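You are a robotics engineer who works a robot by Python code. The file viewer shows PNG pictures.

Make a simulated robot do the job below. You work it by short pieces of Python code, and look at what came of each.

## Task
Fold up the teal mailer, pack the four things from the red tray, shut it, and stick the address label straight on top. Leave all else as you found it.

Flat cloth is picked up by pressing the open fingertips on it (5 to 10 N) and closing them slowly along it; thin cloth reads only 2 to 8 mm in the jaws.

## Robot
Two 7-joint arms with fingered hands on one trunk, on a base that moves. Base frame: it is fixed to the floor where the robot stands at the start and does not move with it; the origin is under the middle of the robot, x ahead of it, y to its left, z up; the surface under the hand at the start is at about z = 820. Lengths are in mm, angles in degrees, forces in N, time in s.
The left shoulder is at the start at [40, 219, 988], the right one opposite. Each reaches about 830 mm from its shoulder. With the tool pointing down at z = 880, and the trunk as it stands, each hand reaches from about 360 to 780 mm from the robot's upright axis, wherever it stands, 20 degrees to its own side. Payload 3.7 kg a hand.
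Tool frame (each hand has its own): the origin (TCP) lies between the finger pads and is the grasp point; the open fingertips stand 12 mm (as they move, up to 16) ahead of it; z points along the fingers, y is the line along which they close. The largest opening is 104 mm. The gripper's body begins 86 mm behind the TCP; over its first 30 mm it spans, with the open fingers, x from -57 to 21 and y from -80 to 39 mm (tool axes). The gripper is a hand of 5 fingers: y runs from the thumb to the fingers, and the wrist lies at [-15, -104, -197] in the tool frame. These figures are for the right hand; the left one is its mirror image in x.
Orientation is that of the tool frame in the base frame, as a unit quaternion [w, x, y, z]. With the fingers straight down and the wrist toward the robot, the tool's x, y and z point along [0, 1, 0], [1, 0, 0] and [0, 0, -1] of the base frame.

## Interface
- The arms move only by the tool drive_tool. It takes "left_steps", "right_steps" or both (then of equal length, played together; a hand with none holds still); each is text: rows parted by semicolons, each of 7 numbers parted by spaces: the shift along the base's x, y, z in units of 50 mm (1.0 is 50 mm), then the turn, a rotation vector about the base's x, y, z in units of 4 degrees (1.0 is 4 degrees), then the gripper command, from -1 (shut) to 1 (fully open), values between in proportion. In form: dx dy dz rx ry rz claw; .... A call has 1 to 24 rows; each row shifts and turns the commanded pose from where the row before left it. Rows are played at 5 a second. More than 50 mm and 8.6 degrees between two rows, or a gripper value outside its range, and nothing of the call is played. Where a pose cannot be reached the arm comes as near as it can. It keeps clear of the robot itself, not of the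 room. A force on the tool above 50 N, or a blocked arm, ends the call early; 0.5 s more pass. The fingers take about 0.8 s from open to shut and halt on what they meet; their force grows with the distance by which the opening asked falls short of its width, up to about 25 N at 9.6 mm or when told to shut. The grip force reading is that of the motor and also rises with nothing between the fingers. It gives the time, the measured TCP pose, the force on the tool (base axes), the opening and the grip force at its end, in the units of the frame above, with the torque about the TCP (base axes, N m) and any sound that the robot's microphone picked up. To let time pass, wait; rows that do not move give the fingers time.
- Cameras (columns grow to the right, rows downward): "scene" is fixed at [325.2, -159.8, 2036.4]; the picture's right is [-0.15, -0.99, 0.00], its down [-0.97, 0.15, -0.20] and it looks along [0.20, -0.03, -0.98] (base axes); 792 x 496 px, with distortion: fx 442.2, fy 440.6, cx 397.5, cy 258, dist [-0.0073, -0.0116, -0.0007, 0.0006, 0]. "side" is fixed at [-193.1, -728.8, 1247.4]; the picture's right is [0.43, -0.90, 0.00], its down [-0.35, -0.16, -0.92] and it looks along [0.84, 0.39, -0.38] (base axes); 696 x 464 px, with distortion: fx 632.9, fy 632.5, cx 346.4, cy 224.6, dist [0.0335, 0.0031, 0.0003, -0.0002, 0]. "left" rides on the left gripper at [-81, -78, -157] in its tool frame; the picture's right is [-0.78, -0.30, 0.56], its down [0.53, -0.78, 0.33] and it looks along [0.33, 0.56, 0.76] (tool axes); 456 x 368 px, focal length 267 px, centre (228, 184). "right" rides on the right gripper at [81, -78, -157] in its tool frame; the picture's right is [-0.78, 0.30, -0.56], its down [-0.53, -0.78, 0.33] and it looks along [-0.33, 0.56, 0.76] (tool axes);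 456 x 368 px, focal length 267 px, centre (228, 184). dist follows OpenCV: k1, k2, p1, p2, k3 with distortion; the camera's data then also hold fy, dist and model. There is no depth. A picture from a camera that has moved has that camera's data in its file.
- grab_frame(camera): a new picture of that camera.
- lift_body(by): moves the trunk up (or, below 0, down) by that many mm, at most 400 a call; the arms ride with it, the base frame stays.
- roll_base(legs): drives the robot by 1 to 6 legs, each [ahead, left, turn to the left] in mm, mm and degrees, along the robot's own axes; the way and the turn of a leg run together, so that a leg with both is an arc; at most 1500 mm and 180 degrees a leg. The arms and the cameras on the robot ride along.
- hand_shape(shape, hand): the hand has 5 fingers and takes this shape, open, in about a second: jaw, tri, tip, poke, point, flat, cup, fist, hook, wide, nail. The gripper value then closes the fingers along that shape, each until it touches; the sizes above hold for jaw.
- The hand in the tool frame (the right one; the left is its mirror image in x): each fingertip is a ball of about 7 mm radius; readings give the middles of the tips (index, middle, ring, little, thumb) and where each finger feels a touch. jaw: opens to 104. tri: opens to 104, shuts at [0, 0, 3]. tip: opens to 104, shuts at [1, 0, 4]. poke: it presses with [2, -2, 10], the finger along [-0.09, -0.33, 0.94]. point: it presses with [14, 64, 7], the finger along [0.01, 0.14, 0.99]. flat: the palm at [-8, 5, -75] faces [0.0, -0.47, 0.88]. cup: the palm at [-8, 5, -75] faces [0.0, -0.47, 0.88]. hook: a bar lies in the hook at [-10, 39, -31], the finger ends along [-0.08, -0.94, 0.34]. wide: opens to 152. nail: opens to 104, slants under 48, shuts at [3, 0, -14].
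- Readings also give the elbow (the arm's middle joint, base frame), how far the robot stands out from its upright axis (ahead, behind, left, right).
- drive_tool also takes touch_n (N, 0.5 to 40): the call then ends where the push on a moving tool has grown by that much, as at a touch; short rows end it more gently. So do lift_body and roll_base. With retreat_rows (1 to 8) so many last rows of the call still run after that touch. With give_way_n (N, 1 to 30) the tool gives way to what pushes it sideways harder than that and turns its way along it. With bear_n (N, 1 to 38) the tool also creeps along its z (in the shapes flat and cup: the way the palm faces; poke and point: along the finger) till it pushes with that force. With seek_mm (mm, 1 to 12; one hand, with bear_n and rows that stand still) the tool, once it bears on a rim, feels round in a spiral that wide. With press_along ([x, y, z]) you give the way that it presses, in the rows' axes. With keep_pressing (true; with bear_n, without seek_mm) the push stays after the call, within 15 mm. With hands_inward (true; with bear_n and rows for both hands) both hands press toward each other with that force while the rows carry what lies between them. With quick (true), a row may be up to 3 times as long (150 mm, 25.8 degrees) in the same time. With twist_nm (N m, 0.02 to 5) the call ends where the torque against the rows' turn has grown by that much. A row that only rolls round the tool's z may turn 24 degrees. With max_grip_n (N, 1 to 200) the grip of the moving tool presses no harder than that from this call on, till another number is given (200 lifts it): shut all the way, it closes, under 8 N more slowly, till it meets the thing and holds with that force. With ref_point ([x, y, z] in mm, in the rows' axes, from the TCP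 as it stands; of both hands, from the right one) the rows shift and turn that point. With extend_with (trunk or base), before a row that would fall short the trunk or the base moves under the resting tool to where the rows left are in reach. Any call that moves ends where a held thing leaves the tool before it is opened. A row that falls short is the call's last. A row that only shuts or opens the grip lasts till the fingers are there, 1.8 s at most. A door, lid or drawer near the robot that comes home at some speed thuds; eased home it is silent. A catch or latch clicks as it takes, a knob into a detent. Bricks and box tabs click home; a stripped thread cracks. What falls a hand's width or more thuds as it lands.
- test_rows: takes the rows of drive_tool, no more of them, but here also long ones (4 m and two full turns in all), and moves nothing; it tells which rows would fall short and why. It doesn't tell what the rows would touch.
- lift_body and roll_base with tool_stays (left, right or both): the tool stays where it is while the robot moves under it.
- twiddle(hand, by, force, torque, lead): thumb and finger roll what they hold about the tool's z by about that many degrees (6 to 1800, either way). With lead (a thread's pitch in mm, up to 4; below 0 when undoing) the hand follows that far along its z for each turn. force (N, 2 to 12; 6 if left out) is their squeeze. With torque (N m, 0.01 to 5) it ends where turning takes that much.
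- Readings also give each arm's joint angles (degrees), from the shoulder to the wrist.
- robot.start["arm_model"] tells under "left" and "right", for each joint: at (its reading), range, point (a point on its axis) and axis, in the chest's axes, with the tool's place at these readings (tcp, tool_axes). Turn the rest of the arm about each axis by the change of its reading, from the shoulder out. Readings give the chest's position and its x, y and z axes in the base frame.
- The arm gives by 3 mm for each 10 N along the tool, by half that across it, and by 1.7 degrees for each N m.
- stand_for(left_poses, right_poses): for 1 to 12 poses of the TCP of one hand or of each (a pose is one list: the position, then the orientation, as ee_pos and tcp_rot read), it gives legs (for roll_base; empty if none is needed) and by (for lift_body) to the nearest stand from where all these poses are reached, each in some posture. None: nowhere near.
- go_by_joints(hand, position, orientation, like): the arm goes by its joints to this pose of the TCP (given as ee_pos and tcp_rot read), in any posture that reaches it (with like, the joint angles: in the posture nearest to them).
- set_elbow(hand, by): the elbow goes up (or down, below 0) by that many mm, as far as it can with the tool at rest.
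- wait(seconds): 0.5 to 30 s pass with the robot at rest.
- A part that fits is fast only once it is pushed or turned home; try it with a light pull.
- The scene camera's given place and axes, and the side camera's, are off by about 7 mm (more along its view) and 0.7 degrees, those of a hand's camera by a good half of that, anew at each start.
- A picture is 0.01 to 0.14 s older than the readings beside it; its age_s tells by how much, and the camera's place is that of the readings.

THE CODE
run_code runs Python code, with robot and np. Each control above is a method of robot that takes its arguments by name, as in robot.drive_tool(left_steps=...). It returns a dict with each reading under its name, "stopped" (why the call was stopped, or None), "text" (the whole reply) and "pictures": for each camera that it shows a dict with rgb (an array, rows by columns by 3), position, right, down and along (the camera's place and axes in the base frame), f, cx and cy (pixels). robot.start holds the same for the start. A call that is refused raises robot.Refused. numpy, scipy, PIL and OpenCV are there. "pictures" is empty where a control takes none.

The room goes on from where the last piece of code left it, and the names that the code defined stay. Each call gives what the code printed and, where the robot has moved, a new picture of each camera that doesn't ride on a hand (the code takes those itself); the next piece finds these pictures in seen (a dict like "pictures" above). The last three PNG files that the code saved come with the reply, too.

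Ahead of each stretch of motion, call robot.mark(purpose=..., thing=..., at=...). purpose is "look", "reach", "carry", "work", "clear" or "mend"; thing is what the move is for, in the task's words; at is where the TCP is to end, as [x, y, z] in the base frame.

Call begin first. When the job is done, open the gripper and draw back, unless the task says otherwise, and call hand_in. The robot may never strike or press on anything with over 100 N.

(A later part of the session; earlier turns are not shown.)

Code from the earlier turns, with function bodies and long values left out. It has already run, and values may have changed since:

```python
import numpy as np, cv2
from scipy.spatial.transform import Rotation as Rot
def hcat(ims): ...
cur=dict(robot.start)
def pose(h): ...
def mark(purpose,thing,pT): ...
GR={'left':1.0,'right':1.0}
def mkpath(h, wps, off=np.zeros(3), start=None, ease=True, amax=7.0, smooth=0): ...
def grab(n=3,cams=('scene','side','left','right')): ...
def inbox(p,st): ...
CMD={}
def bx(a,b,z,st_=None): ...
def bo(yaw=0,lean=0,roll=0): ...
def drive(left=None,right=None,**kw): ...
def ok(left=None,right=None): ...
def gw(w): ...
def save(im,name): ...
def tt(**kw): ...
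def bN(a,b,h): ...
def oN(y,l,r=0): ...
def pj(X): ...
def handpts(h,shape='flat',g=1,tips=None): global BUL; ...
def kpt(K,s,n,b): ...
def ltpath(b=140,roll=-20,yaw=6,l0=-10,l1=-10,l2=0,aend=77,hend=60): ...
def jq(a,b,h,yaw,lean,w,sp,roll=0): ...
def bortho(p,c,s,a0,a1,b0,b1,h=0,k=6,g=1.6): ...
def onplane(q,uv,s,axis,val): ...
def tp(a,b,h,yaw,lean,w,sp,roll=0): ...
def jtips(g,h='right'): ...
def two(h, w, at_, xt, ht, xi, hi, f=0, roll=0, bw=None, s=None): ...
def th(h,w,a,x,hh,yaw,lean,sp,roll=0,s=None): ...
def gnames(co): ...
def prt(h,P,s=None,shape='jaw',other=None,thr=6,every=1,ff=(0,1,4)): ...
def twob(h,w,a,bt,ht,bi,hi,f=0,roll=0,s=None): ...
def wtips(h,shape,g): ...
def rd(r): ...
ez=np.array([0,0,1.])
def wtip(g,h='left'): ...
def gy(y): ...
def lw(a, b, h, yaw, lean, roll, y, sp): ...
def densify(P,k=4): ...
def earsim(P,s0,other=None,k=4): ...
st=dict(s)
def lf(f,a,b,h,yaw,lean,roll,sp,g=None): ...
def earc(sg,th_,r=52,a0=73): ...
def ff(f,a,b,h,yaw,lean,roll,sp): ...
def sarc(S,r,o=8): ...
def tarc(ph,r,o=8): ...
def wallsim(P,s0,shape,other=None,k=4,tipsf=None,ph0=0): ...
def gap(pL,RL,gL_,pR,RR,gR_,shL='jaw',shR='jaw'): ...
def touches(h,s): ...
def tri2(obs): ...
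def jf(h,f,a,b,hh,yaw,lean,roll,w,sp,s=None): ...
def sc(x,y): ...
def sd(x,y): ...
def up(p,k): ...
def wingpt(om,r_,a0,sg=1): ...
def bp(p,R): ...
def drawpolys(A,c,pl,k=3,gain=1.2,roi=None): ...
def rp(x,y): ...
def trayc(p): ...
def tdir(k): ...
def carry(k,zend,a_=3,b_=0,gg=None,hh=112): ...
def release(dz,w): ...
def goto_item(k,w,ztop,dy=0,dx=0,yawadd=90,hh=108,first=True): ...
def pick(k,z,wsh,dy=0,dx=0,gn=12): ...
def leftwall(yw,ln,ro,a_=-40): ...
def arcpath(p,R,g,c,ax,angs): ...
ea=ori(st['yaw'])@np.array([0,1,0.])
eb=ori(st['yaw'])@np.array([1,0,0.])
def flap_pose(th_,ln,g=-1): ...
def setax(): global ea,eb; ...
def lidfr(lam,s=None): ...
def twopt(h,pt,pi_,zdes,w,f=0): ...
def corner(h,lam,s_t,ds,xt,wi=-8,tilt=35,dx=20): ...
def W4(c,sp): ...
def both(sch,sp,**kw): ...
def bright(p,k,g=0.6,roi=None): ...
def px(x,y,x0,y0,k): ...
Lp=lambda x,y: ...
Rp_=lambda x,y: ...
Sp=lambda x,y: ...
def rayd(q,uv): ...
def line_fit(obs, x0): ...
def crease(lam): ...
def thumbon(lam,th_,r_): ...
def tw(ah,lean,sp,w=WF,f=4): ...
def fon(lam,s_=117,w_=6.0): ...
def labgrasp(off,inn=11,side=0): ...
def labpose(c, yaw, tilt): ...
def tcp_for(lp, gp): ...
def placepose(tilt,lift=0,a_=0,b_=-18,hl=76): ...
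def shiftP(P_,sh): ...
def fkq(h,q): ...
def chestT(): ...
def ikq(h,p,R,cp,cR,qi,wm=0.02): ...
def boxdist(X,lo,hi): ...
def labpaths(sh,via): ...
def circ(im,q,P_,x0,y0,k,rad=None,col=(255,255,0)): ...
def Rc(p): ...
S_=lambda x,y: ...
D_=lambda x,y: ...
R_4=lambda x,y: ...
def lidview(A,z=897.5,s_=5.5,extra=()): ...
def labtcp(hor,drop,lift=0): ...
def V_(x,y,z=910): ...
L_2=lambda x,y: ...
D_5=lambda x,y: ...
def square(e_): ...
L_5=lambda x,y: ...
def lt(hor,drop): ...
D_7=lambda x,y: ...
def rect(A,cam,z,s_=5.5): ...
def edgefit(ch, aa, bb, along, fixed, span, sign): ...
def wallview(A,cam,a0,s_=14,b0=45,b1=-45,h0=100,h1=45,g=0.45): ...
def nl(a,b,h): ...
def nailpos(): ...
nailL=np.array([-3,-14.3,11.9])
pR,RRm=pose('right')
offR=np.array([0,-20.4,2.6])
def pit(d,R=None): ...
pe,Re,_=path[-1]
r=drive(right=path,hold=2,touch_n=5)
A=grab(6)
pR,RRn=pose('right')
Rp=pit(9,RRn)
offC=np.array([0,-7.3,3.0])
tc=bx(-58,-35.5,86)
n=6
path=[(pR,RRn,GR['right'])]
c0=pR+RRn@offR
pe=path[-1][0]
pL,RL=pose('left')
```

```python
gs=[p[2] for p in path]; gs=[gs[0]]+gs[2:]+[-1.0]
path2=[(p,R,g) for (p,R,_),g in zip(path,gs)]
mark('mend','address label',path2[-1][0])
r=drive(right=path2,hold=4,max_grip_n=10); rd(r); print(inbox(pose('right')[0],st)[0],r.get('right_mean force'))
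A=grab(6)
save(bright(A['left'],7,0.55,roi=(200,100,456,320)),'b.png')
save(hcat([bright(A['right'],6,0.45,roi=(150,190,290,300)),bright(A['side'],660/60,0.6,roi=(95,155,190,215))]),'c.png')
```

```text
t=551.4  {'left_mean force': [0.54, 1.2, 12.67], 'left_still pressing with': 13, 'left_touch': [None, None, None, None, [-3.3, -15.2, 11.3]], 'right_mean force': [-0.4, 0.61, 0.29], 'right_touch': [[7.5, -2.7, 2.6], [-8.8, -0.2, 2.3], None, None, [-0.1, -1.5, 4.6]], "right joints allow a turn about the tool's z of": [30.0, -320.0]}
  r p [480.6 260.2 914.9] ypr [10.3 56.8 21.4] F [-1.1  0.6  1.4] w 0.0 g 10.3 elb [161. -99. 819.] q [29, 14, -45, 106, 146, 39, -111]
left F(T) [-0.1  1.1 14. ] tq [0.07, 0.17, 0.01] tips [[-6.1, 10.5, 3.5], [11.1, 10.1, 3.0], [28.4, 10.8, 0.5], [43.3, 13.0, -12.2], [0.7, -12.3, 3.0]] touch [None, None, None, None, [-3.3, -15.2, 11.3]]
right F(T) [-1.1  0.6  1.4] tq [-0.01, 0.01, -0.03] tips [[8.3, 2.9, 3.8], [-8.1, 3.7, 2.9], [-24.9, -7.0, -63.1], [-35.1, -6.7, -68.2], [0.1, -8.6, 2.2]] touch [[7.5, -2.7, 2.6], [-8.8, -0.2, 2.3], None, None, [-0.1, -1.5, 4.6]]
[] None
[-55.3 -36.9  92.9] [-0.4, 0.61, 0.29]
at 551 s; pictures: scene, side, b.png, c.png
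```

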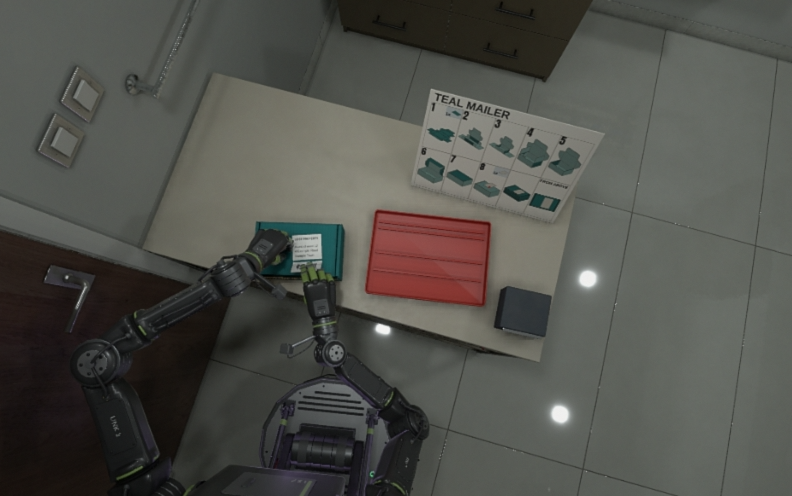

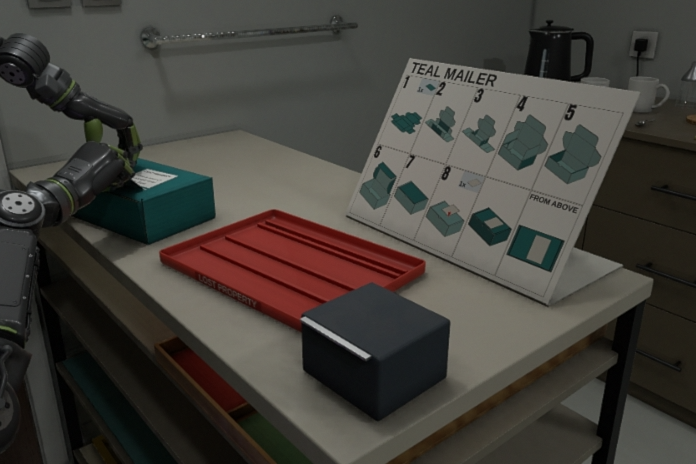

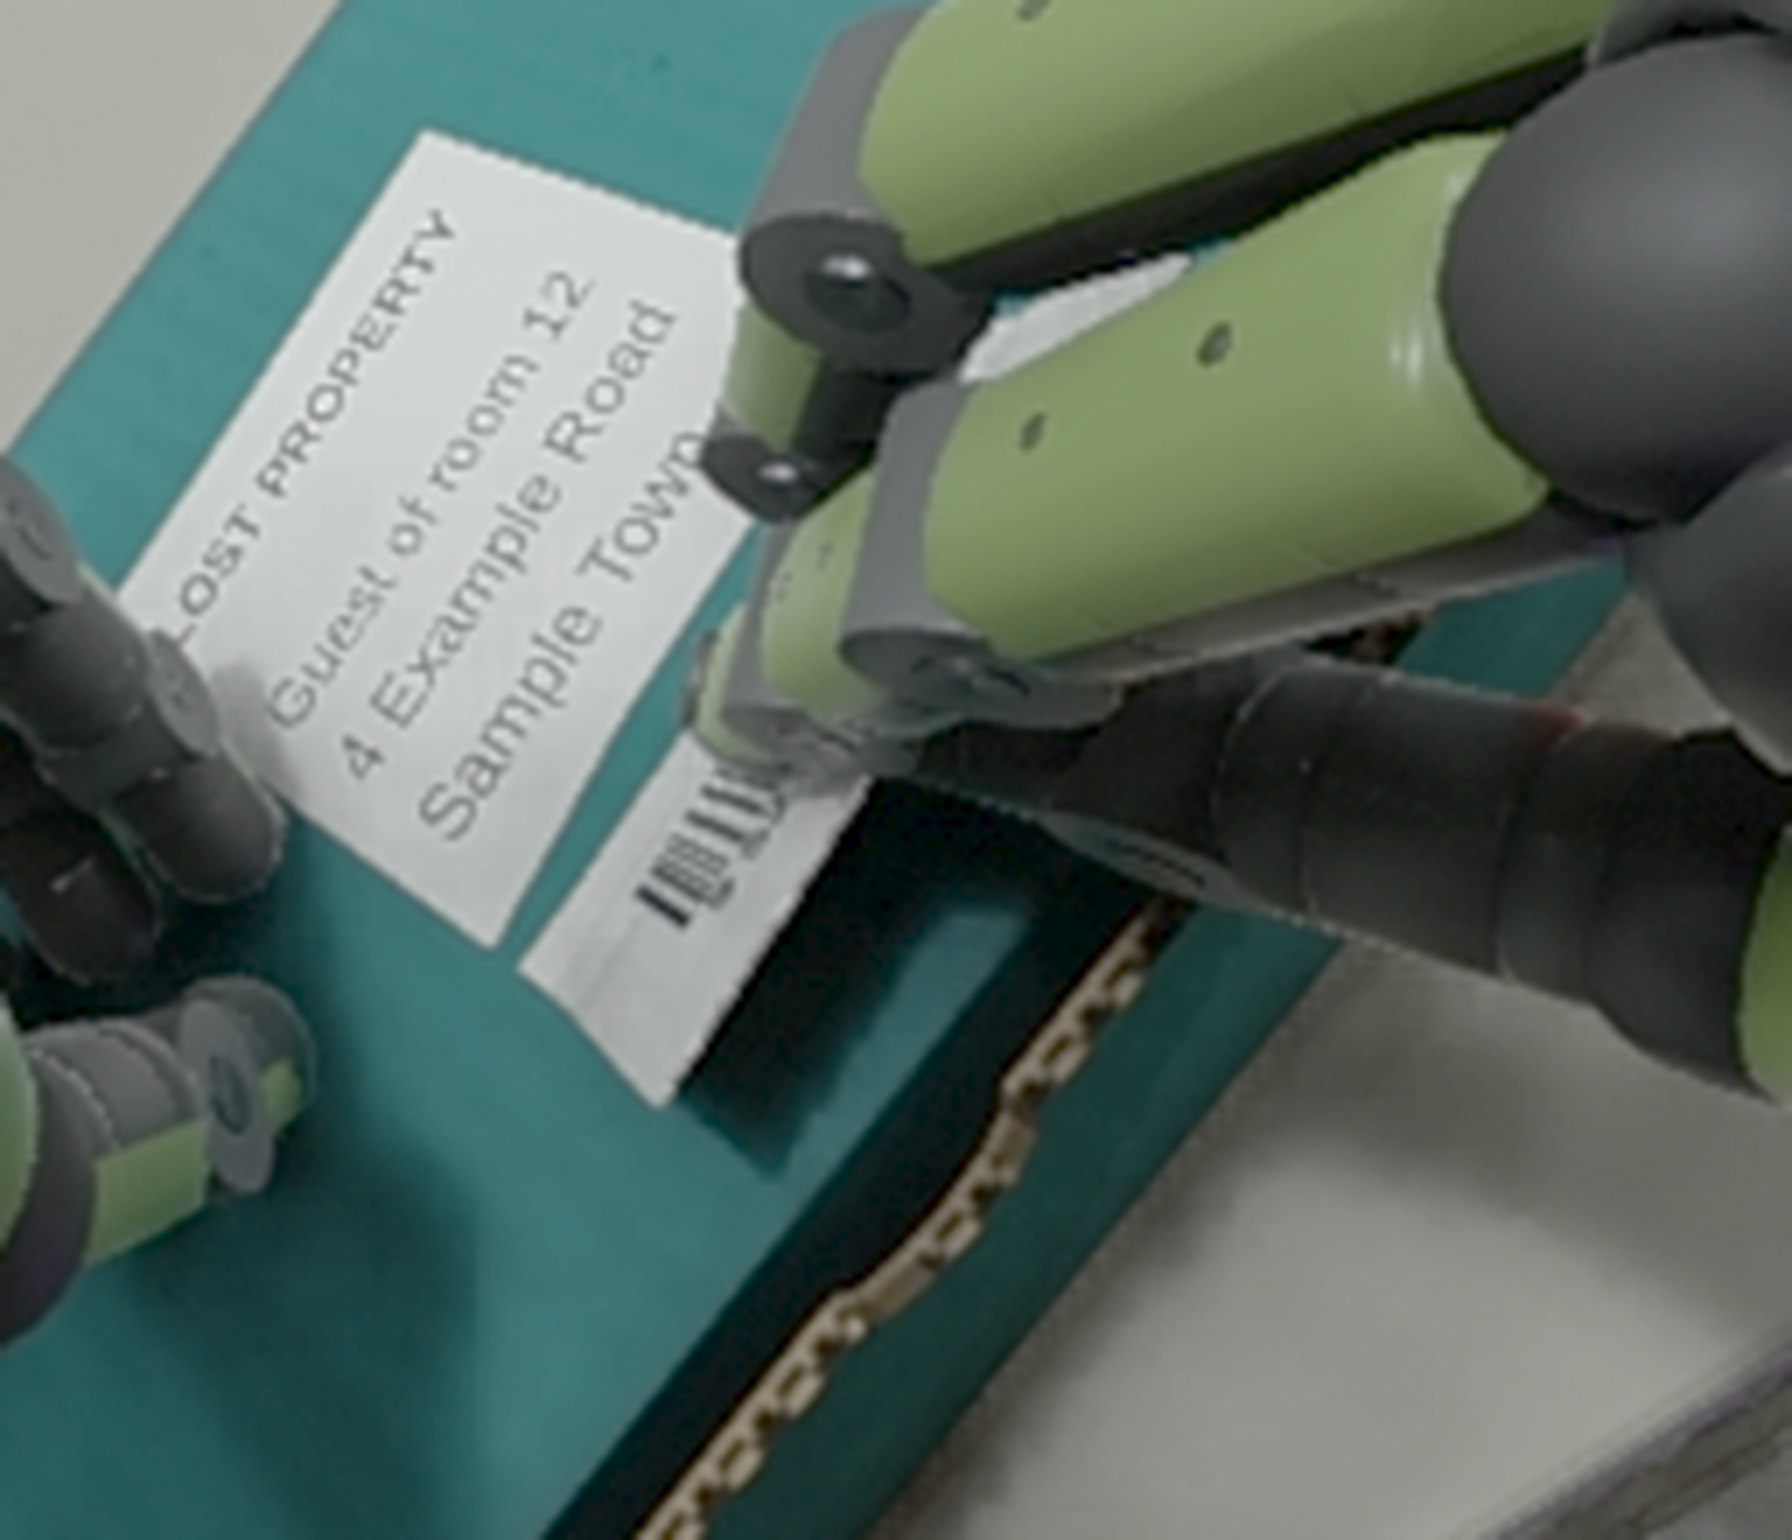

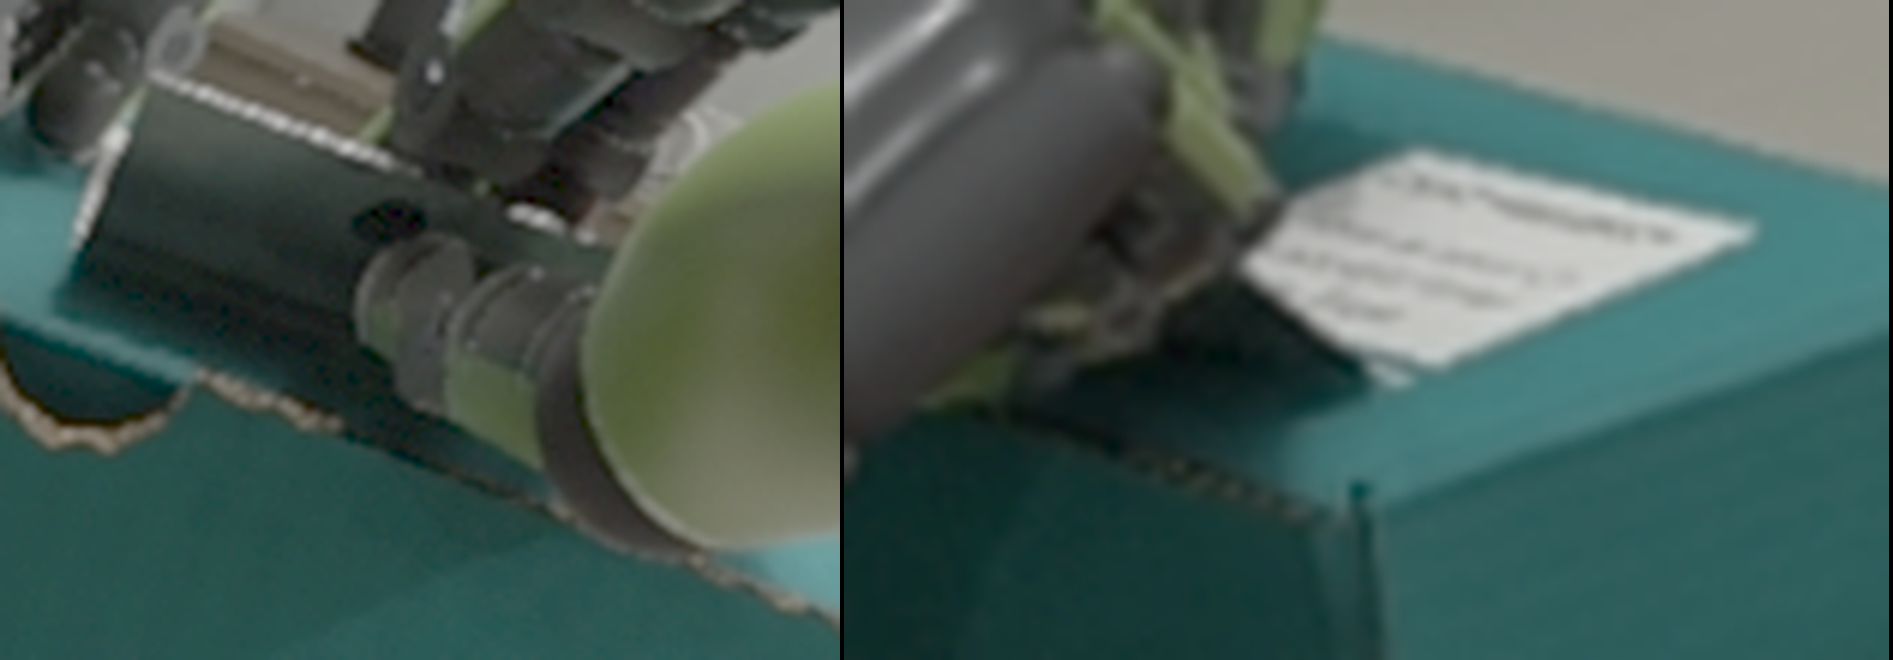

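```python
print(GR, inbox(pose('right')[0],st)[0], cur.get('time'))
pR,RRn=pose('right')
path=mkpath('right',[(pR+ez*8+ea*2,RRn,1.5),(pR+ez*18+ea*6,RRn,2.0)],start=(pR,RRn),ease=False)
print(len(path),ok(right=path))
mark('mend','address label',path[-1][0])
r=drive(right=path,hold=2,touch_n=9); rd(r); print(inbox(pose('right')[0],st)[0],r.get('right_mean force'),r.get('left_mean force'))
A=grab(6)
save(lidview(A,z=896),'a.png')
save(bright(A['left'],7,0.55,roi=(200,100,456,320)),'b.png')
save(hcat([bright(A['right'],6,0.45,roi=(150,190,290,300)),bright(A['side'],660/60,0.6,roi=(95,155,190,215))]),'c.png')
```

```text
{'left': -0.8653846153846154, 'right': -1.0} [-55.3 -36.9  92.9] 551.4
12 True
t=554.4  {'left_mean force': [0.91, 1.36, 13.13], 'left_still pressing with': 13, 'left_touch': [None, None, None, None, [-4.4, -14.5, 12.3]], 'right_mean force': [-0.22, -0.05, 0.06], 'right_touch': [[8.2, -1.6, 3.5], [-8.6, -0.7, 1.8], None, None, [0.4, -2.2, 2.9]], "right joints allow a turn about the tool's z of": [40.0, -320.0]}
  r p [486.1 261.2 933.2] ypr [10.3 57.  21.4] F [ 0.5  0.6 -0.4] w 0.0 g 10.4 elb [175. -99. 828.] q [32, 14, -46, 106, 149, 41, -112]
left F(T) [-0.6  1.4 12.7] tq [0.09, 0.17, -0.02] tips [[-6.1, 10.5, 3.5], [11.1, 10.1, 3.0], [28.4, 10.8, 0.5], [43.3, 13.0, -12.2], [0.3, -11.1, 3.3]] touch [None, None, None, None, [-4.4, -14.5, 12.3]]
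right F(T) [ 0.5  0.6 -0.4] tq [0.03, -0.01, 0.02] tips [[8.3, 2.9, 3.8], [-8.1, 3.7, 2.9], [-25.7, -4.2, -66.3], [-37.4, -6.1, -70.0], [0.1, -6.5, 2.0]] touch [[8.2, -1.6, 3.5], [-8.6, -0.7, 1.8], None, None, [0.4, -2.2, 2.9]]
[] None
[-49.8 -37.3 111.2] [-0.22, -0.05, 0.06] [0.91, 1.36, 13.13]
at 554 s; pictures: scene, side, a.png, b.png, c.png
```

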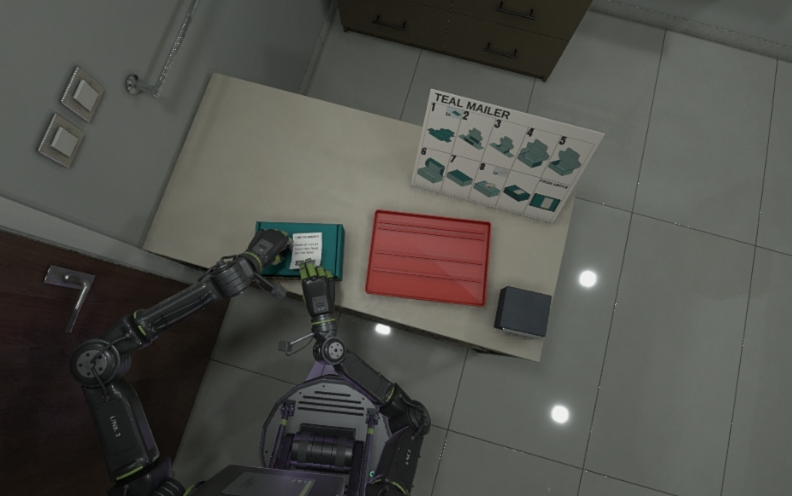

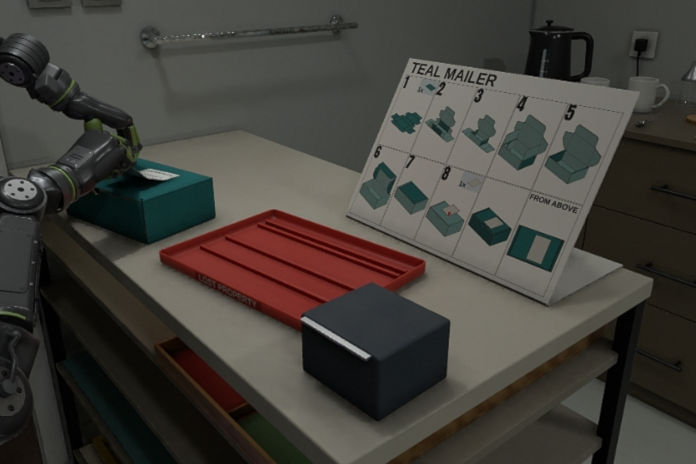

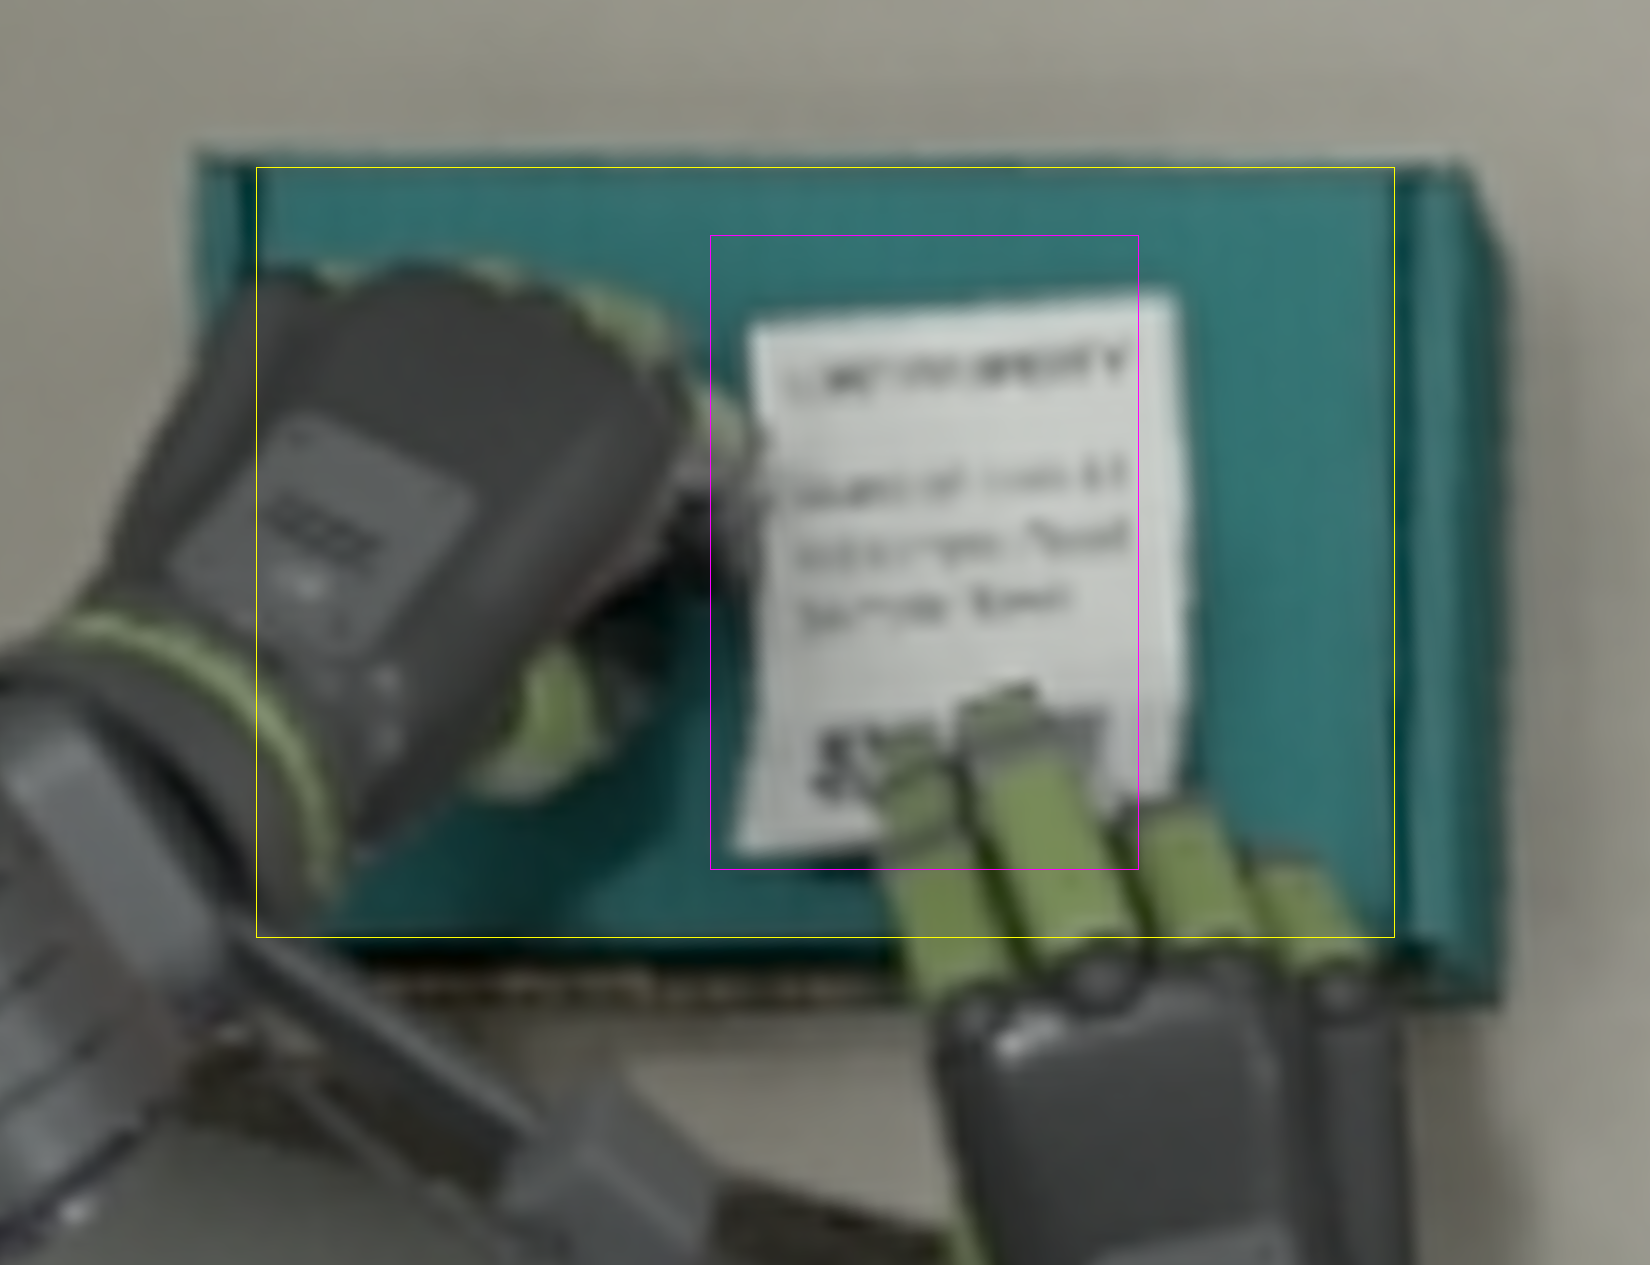

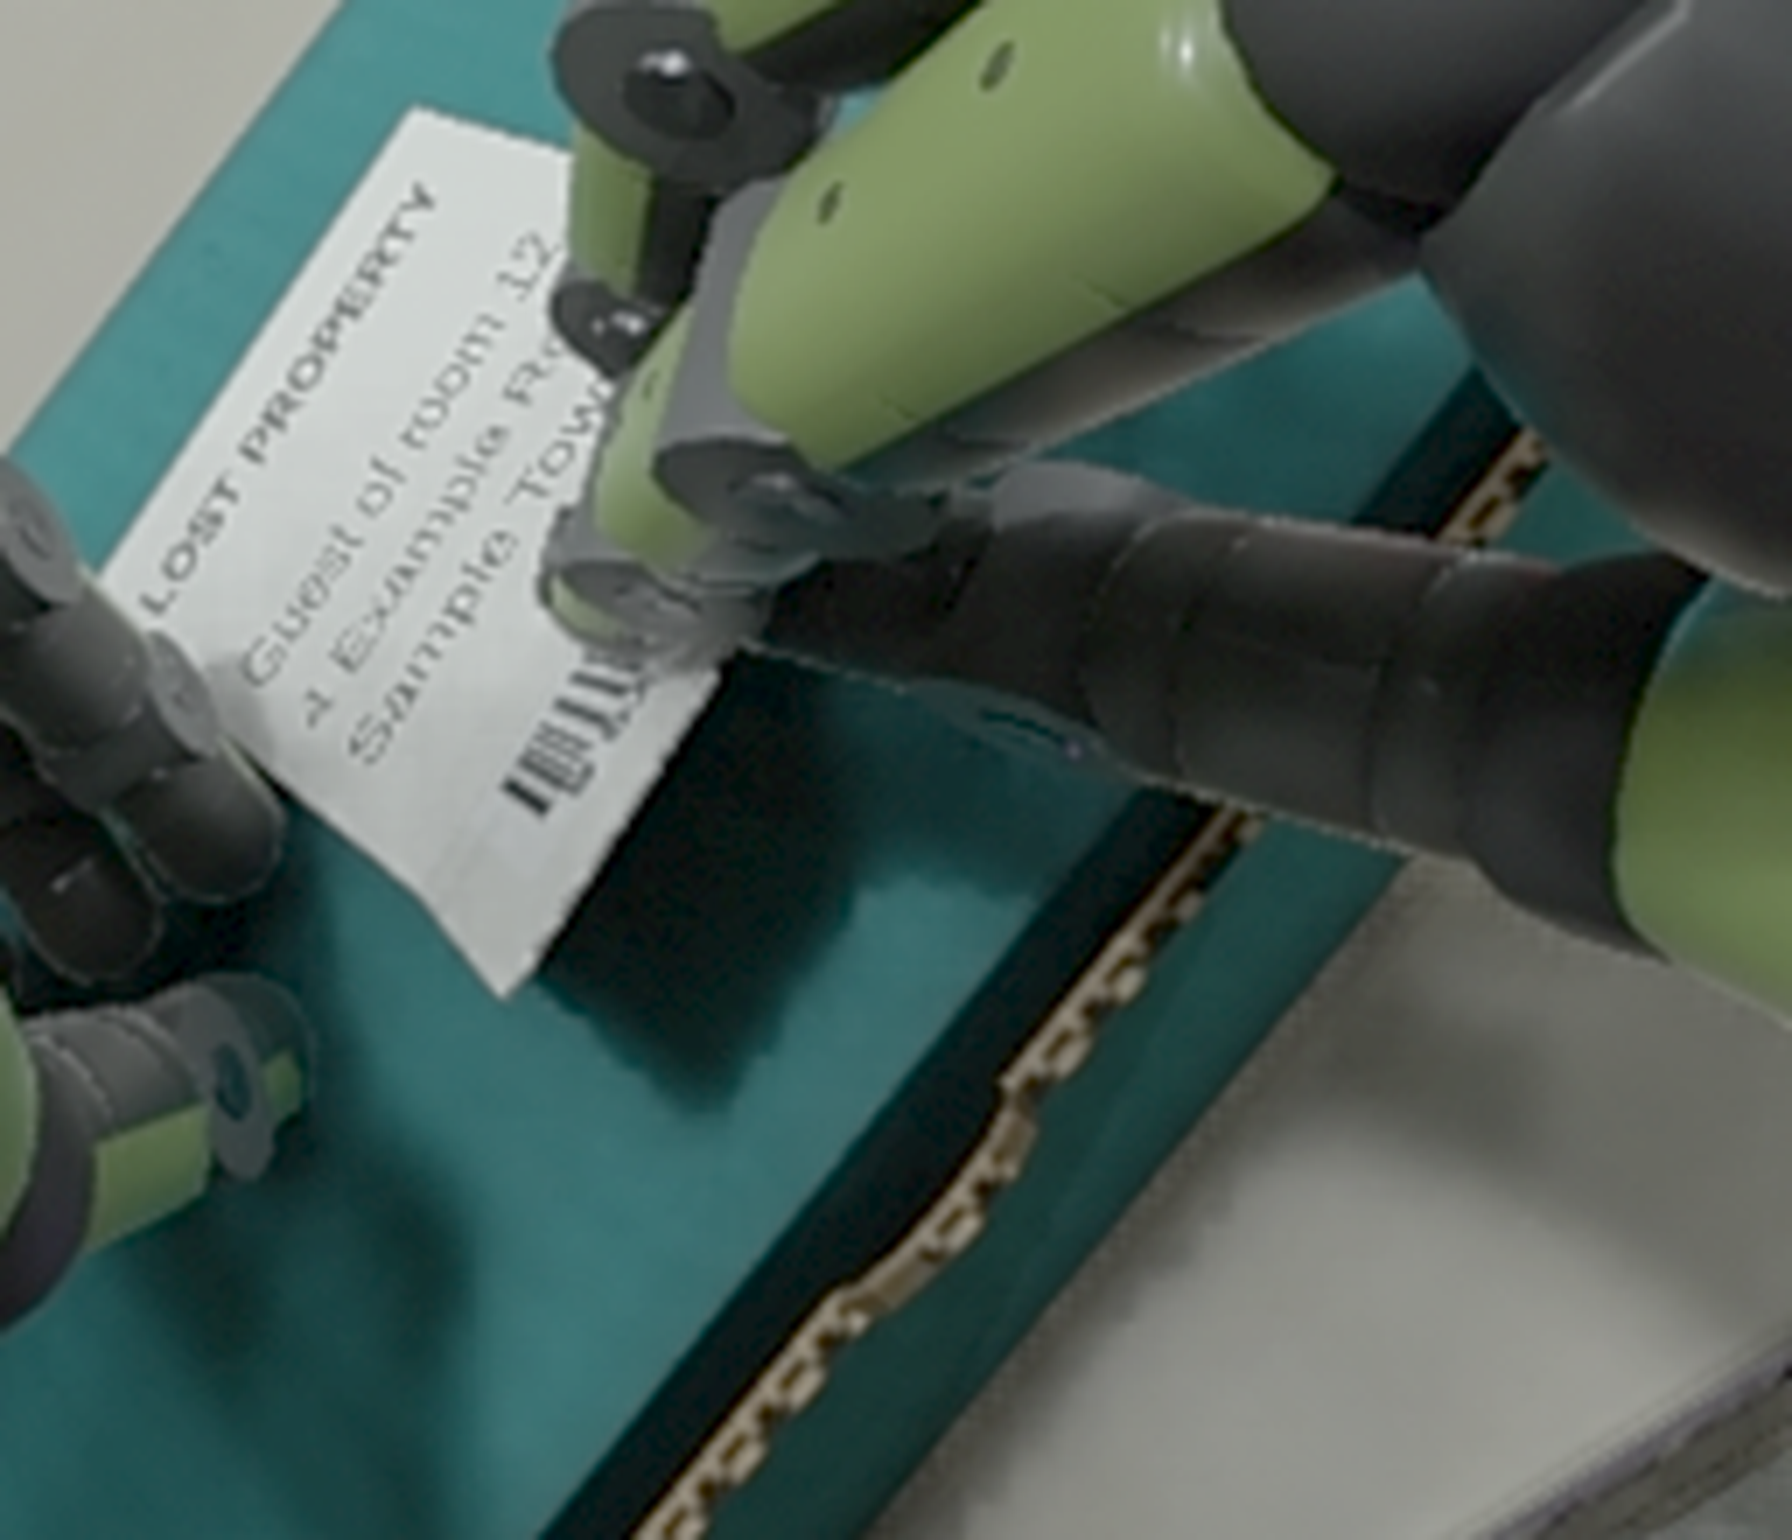

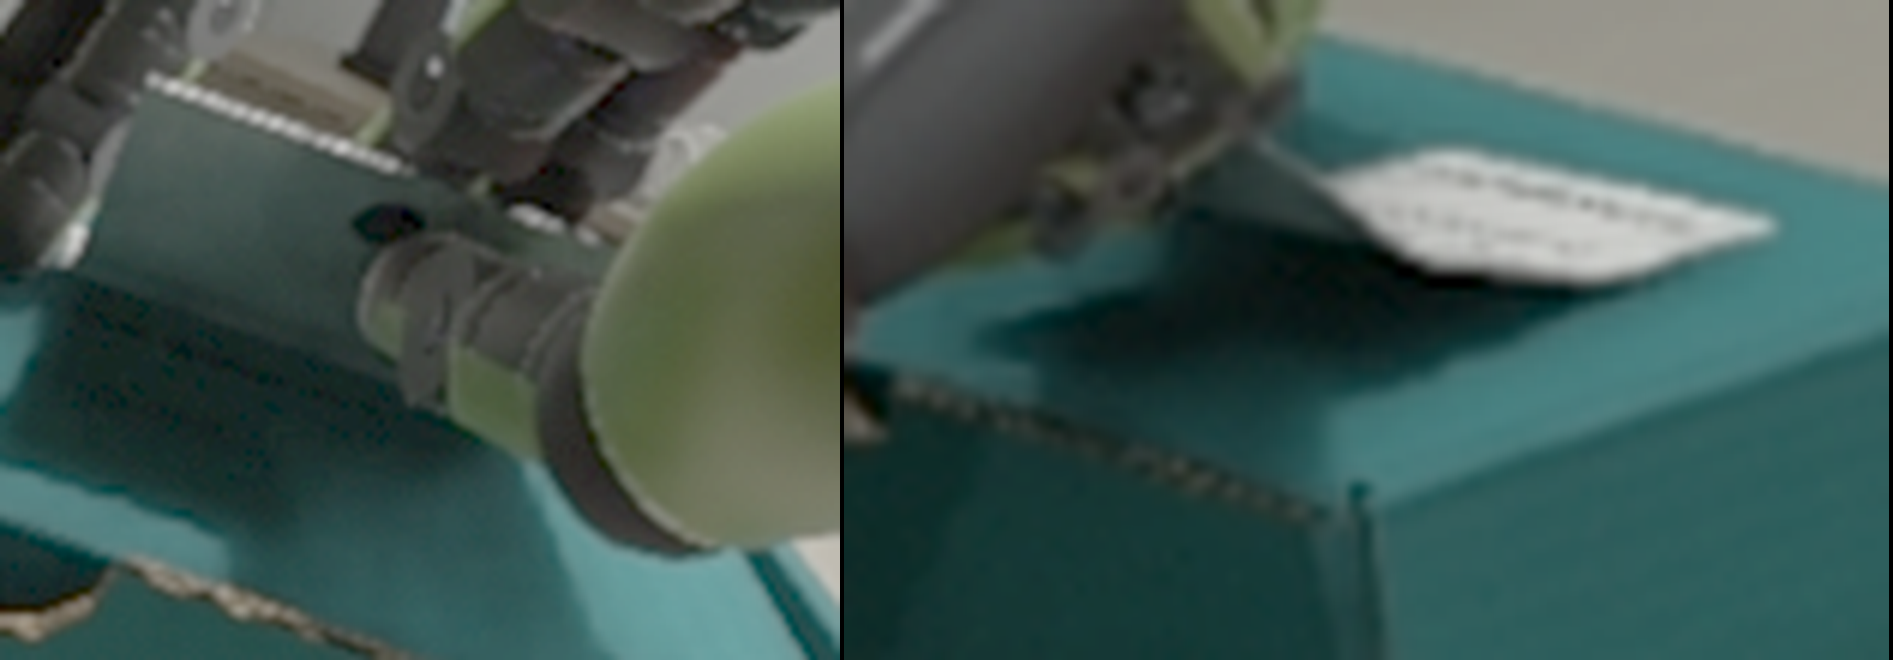

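```python
P0=(bx(-55.3,-36.9,92.9),pose('right')[1])
cL=bx(-18.5,-28.0,73); cT=bx(-0.5,-20,73)
Q=Rot.from_rotvec(ez*np.radians(-5.6)).as_matrix()
P1=(cT+Q@(P0[0]-cL)+ez*0.8,Q@P0[1]); print(inbox(P1[0],st)[0])
pR,RRn=pose('right'); pL,RL=pose('left')
hov=bx(25,75,135); Rh=bo(-30,-4,0)
pathL=mkpath('left',[(pL+ez*6,RL,4),(pL+ez*22+eb*12,RL,10),(hov,Rh,18)],start=(pL,RL),smooth=0.6)
up1=P1[0]+ez*19
pathR=mkpath('right',[(pR+ez*6+ea*1,RRn,2.0),(up1+ez*5,P1[1],5),(up1,P1[1],2.5)],start=(pR,RRn),amax=2,smooth=0.6)
pathR=[pathR[0]]*2+pathR
print(len(pathL),len(pathR),ok(left=pathL,right=pathR),ok(right=pathR+[(P1[0],P1[1],-1)]))
for i in range(0,len(pathR),2):
    l=pathL[min(i,len(pathL)-1)]; print(gap(l[0],l[1],l[2],*pathR[i]),end=' ')
print()
for yaw,a_,b_ in ((-30,8,5),(-30,10,0),(-40,10,0),(-20,10,5),(-30,12,-8),(-45,12,-8)):
    R_=bo(yaw,-4,0); p=bx(a_,b_,74.5)-R_@nailL
    pa=mkpath('left',[(p+ez*20,R_,30),(p,R_,10)],start=pathL[-1][:2])
    print(yaw,a_,b_,ok(left=pathL+pa[1:]),gap(p,R_,GR['left'],P1[0],P1[1],-1),gap(p,R_,GR['left'],P1[0]+P1[1][:,1]*8,P1[1],gw(34)),inbox(p+R_@np.array([-6.1,10.5,3.5]),st)[0],inbox(p+R_@np.array([11.1,10.1,3]),st)[0])
```

```text
[-38.  -25.3  93.7]
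9 13 True True
idx3-idx0:48 idx3-idx0:49 idx2-idx0:58 idx1-idx0:84 idx0-idx0:98 idx0-idx0:92 idx0-idx0:92 
-30 8 5 True thumb2-idx0:34 thumb2-idx0:25 [ 28.4 -10.3  81.1] [36.7  4.7 81.7]
-30 10 0 True thumb2-idx0:33 thumb2-idx0:23 [ 30.4 -15.3  81.1] [38.7 -0.3 81.7]
-40 10 0 True thumb2-idx0:33 thumb2-idx0:24 [ 27.4 -18.7  81.1] [38.2 -5.2 81.7]
-20 10 5 True thumb2-idx0:35 thumb2-idx0:26 [32.7 -6.6 81.1] [38.3  9.7 81.7]
-30 12 -8 True thumb2-idx0:32 thumb2-idx0:21 [ 32.4 -23.3  81.1] [40.7 -8.3 81.7]
-45 12 -8 True thumb2-idx0:32 thumb2-idx0:22 [ 27.7 -28.1  81.1] [ 39.6 -15.7  81.7]
at 554 s; pictures: scene, side
```

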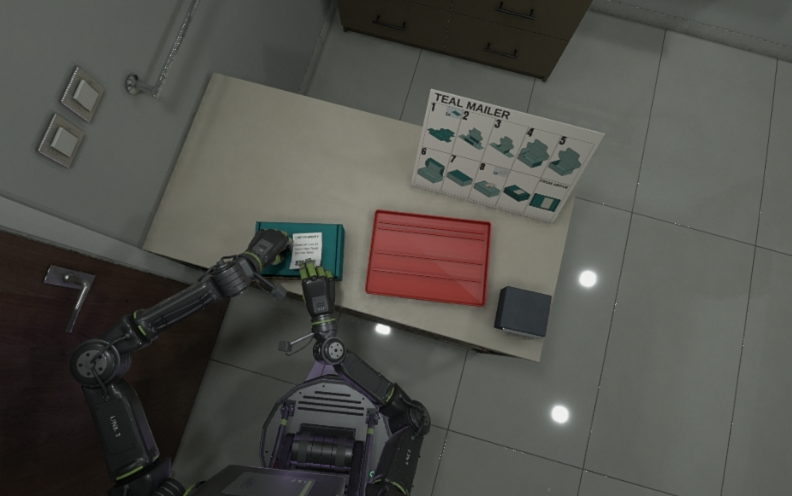

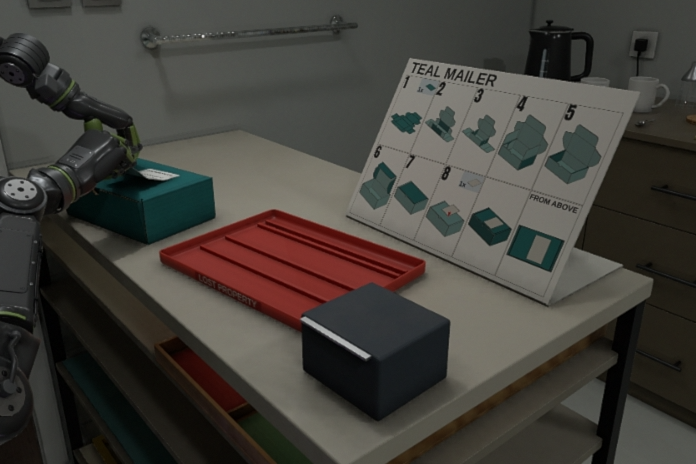

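```python
pathL=mkpath('left',[(pL+ez*12,RL,6),(pL+ez*26+eb*12,RL,12),(hov,Rh,18)],start=(pL,RL),smooth=0.4)
mark('mend','address label',up1)
r=drive(left=pathL,right=pathR,hold=2); rd(r); print(inbox(pose('right')[0],st)[0],inbox(pose('left')[0],st)[0],r.get('right_mean force'))
A=grab(6)
im,aa,bb=rect(A,'scene',898); red=im[...,0]
print('lid far',edgefit(red,aa,bb,'b',70.8,(-95,40),1),'label far',edgefit(red,aa,bb,'b',56,(-54,14),-1))
save(lidview(A,z=898),'a.png')
im,aa,bb=rect(A,'left',898)
save((np.clip(im/255,0,1)**0.7*255).astype(np.uint8),'b.png')
save(hcat([bright(A['right'],6,0.45,roi=(150,190,290,300)),bright(A['side'],660/60,0.6,roi=(105,150,200,210))]),'c.png')
```

```text
t=557.3  {'left_mean force': [-0.03, -0.18, 0.03], 'right_mean force': [-0.12, -0.21, -0.07], 'right_touch': [[8.9, -1.7, 2.7], [-8.8, -1.5, 2.6], None, None, [0.0, -1.9, 2.4]], "left joints allow a turn about the tool's z of": [40.0, -90.0], "right joints allow a turn about the tool's z of": [30.0, -230.0]}
  l p [530.1 387.3 947.5] ypr [-16.1  -4.3  -0.3] F [-0.8  0.8  0.9] w 8.1 g 0.1 elb [ 176.  535. 1138.] q [102, 26, -98, 62, 95, -60, 11]
  r p [496.3 275.3 934.5] ypr [ 4.1 56.7 22.1] F [-0.  -0.2  0.3] w 0.0 g 10.2 elb [181. -71. 831.] q [34, 9, -48, 102, 142, 48, -109]
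left F(T) [-0.8  0.8  0.9] tq [0.0, 0.0, 0.02] tips [[-6.1, 10.5, 3.5], [11.1, 10.1, 3.0], [28.4, 10.8, 0.5], [43.3, 13.0, -12.2], [-0.2, -12.2, 3.3]] touch None
right F(T) [-0.  -0.2  0.3] tq [0.03, -0.03, -0.01] tips [[8.3, 2.9, 3.8], [-7.8, 3.8, 3.5], [-25.7, -4.2, -66.3], [-37.4, -6.1, -70.0], [0.1, -6.5, 2.0]] touch [[8.9, -1.7, 2.7], [-8.8, -1.5, 2.6], None, None, [0.0, -1.9, 2.4]]
[] None
[-36.4 -26.1 112.5] [ 23.5  74.4 125.5] [-0.12, -0.21, -0.07]
lid far (70.6, -0.66, 0.43) label far (55.1, -1.64, 0.41)
at 557 s; pictures: scene, side, a.png, b.png, c.png
```

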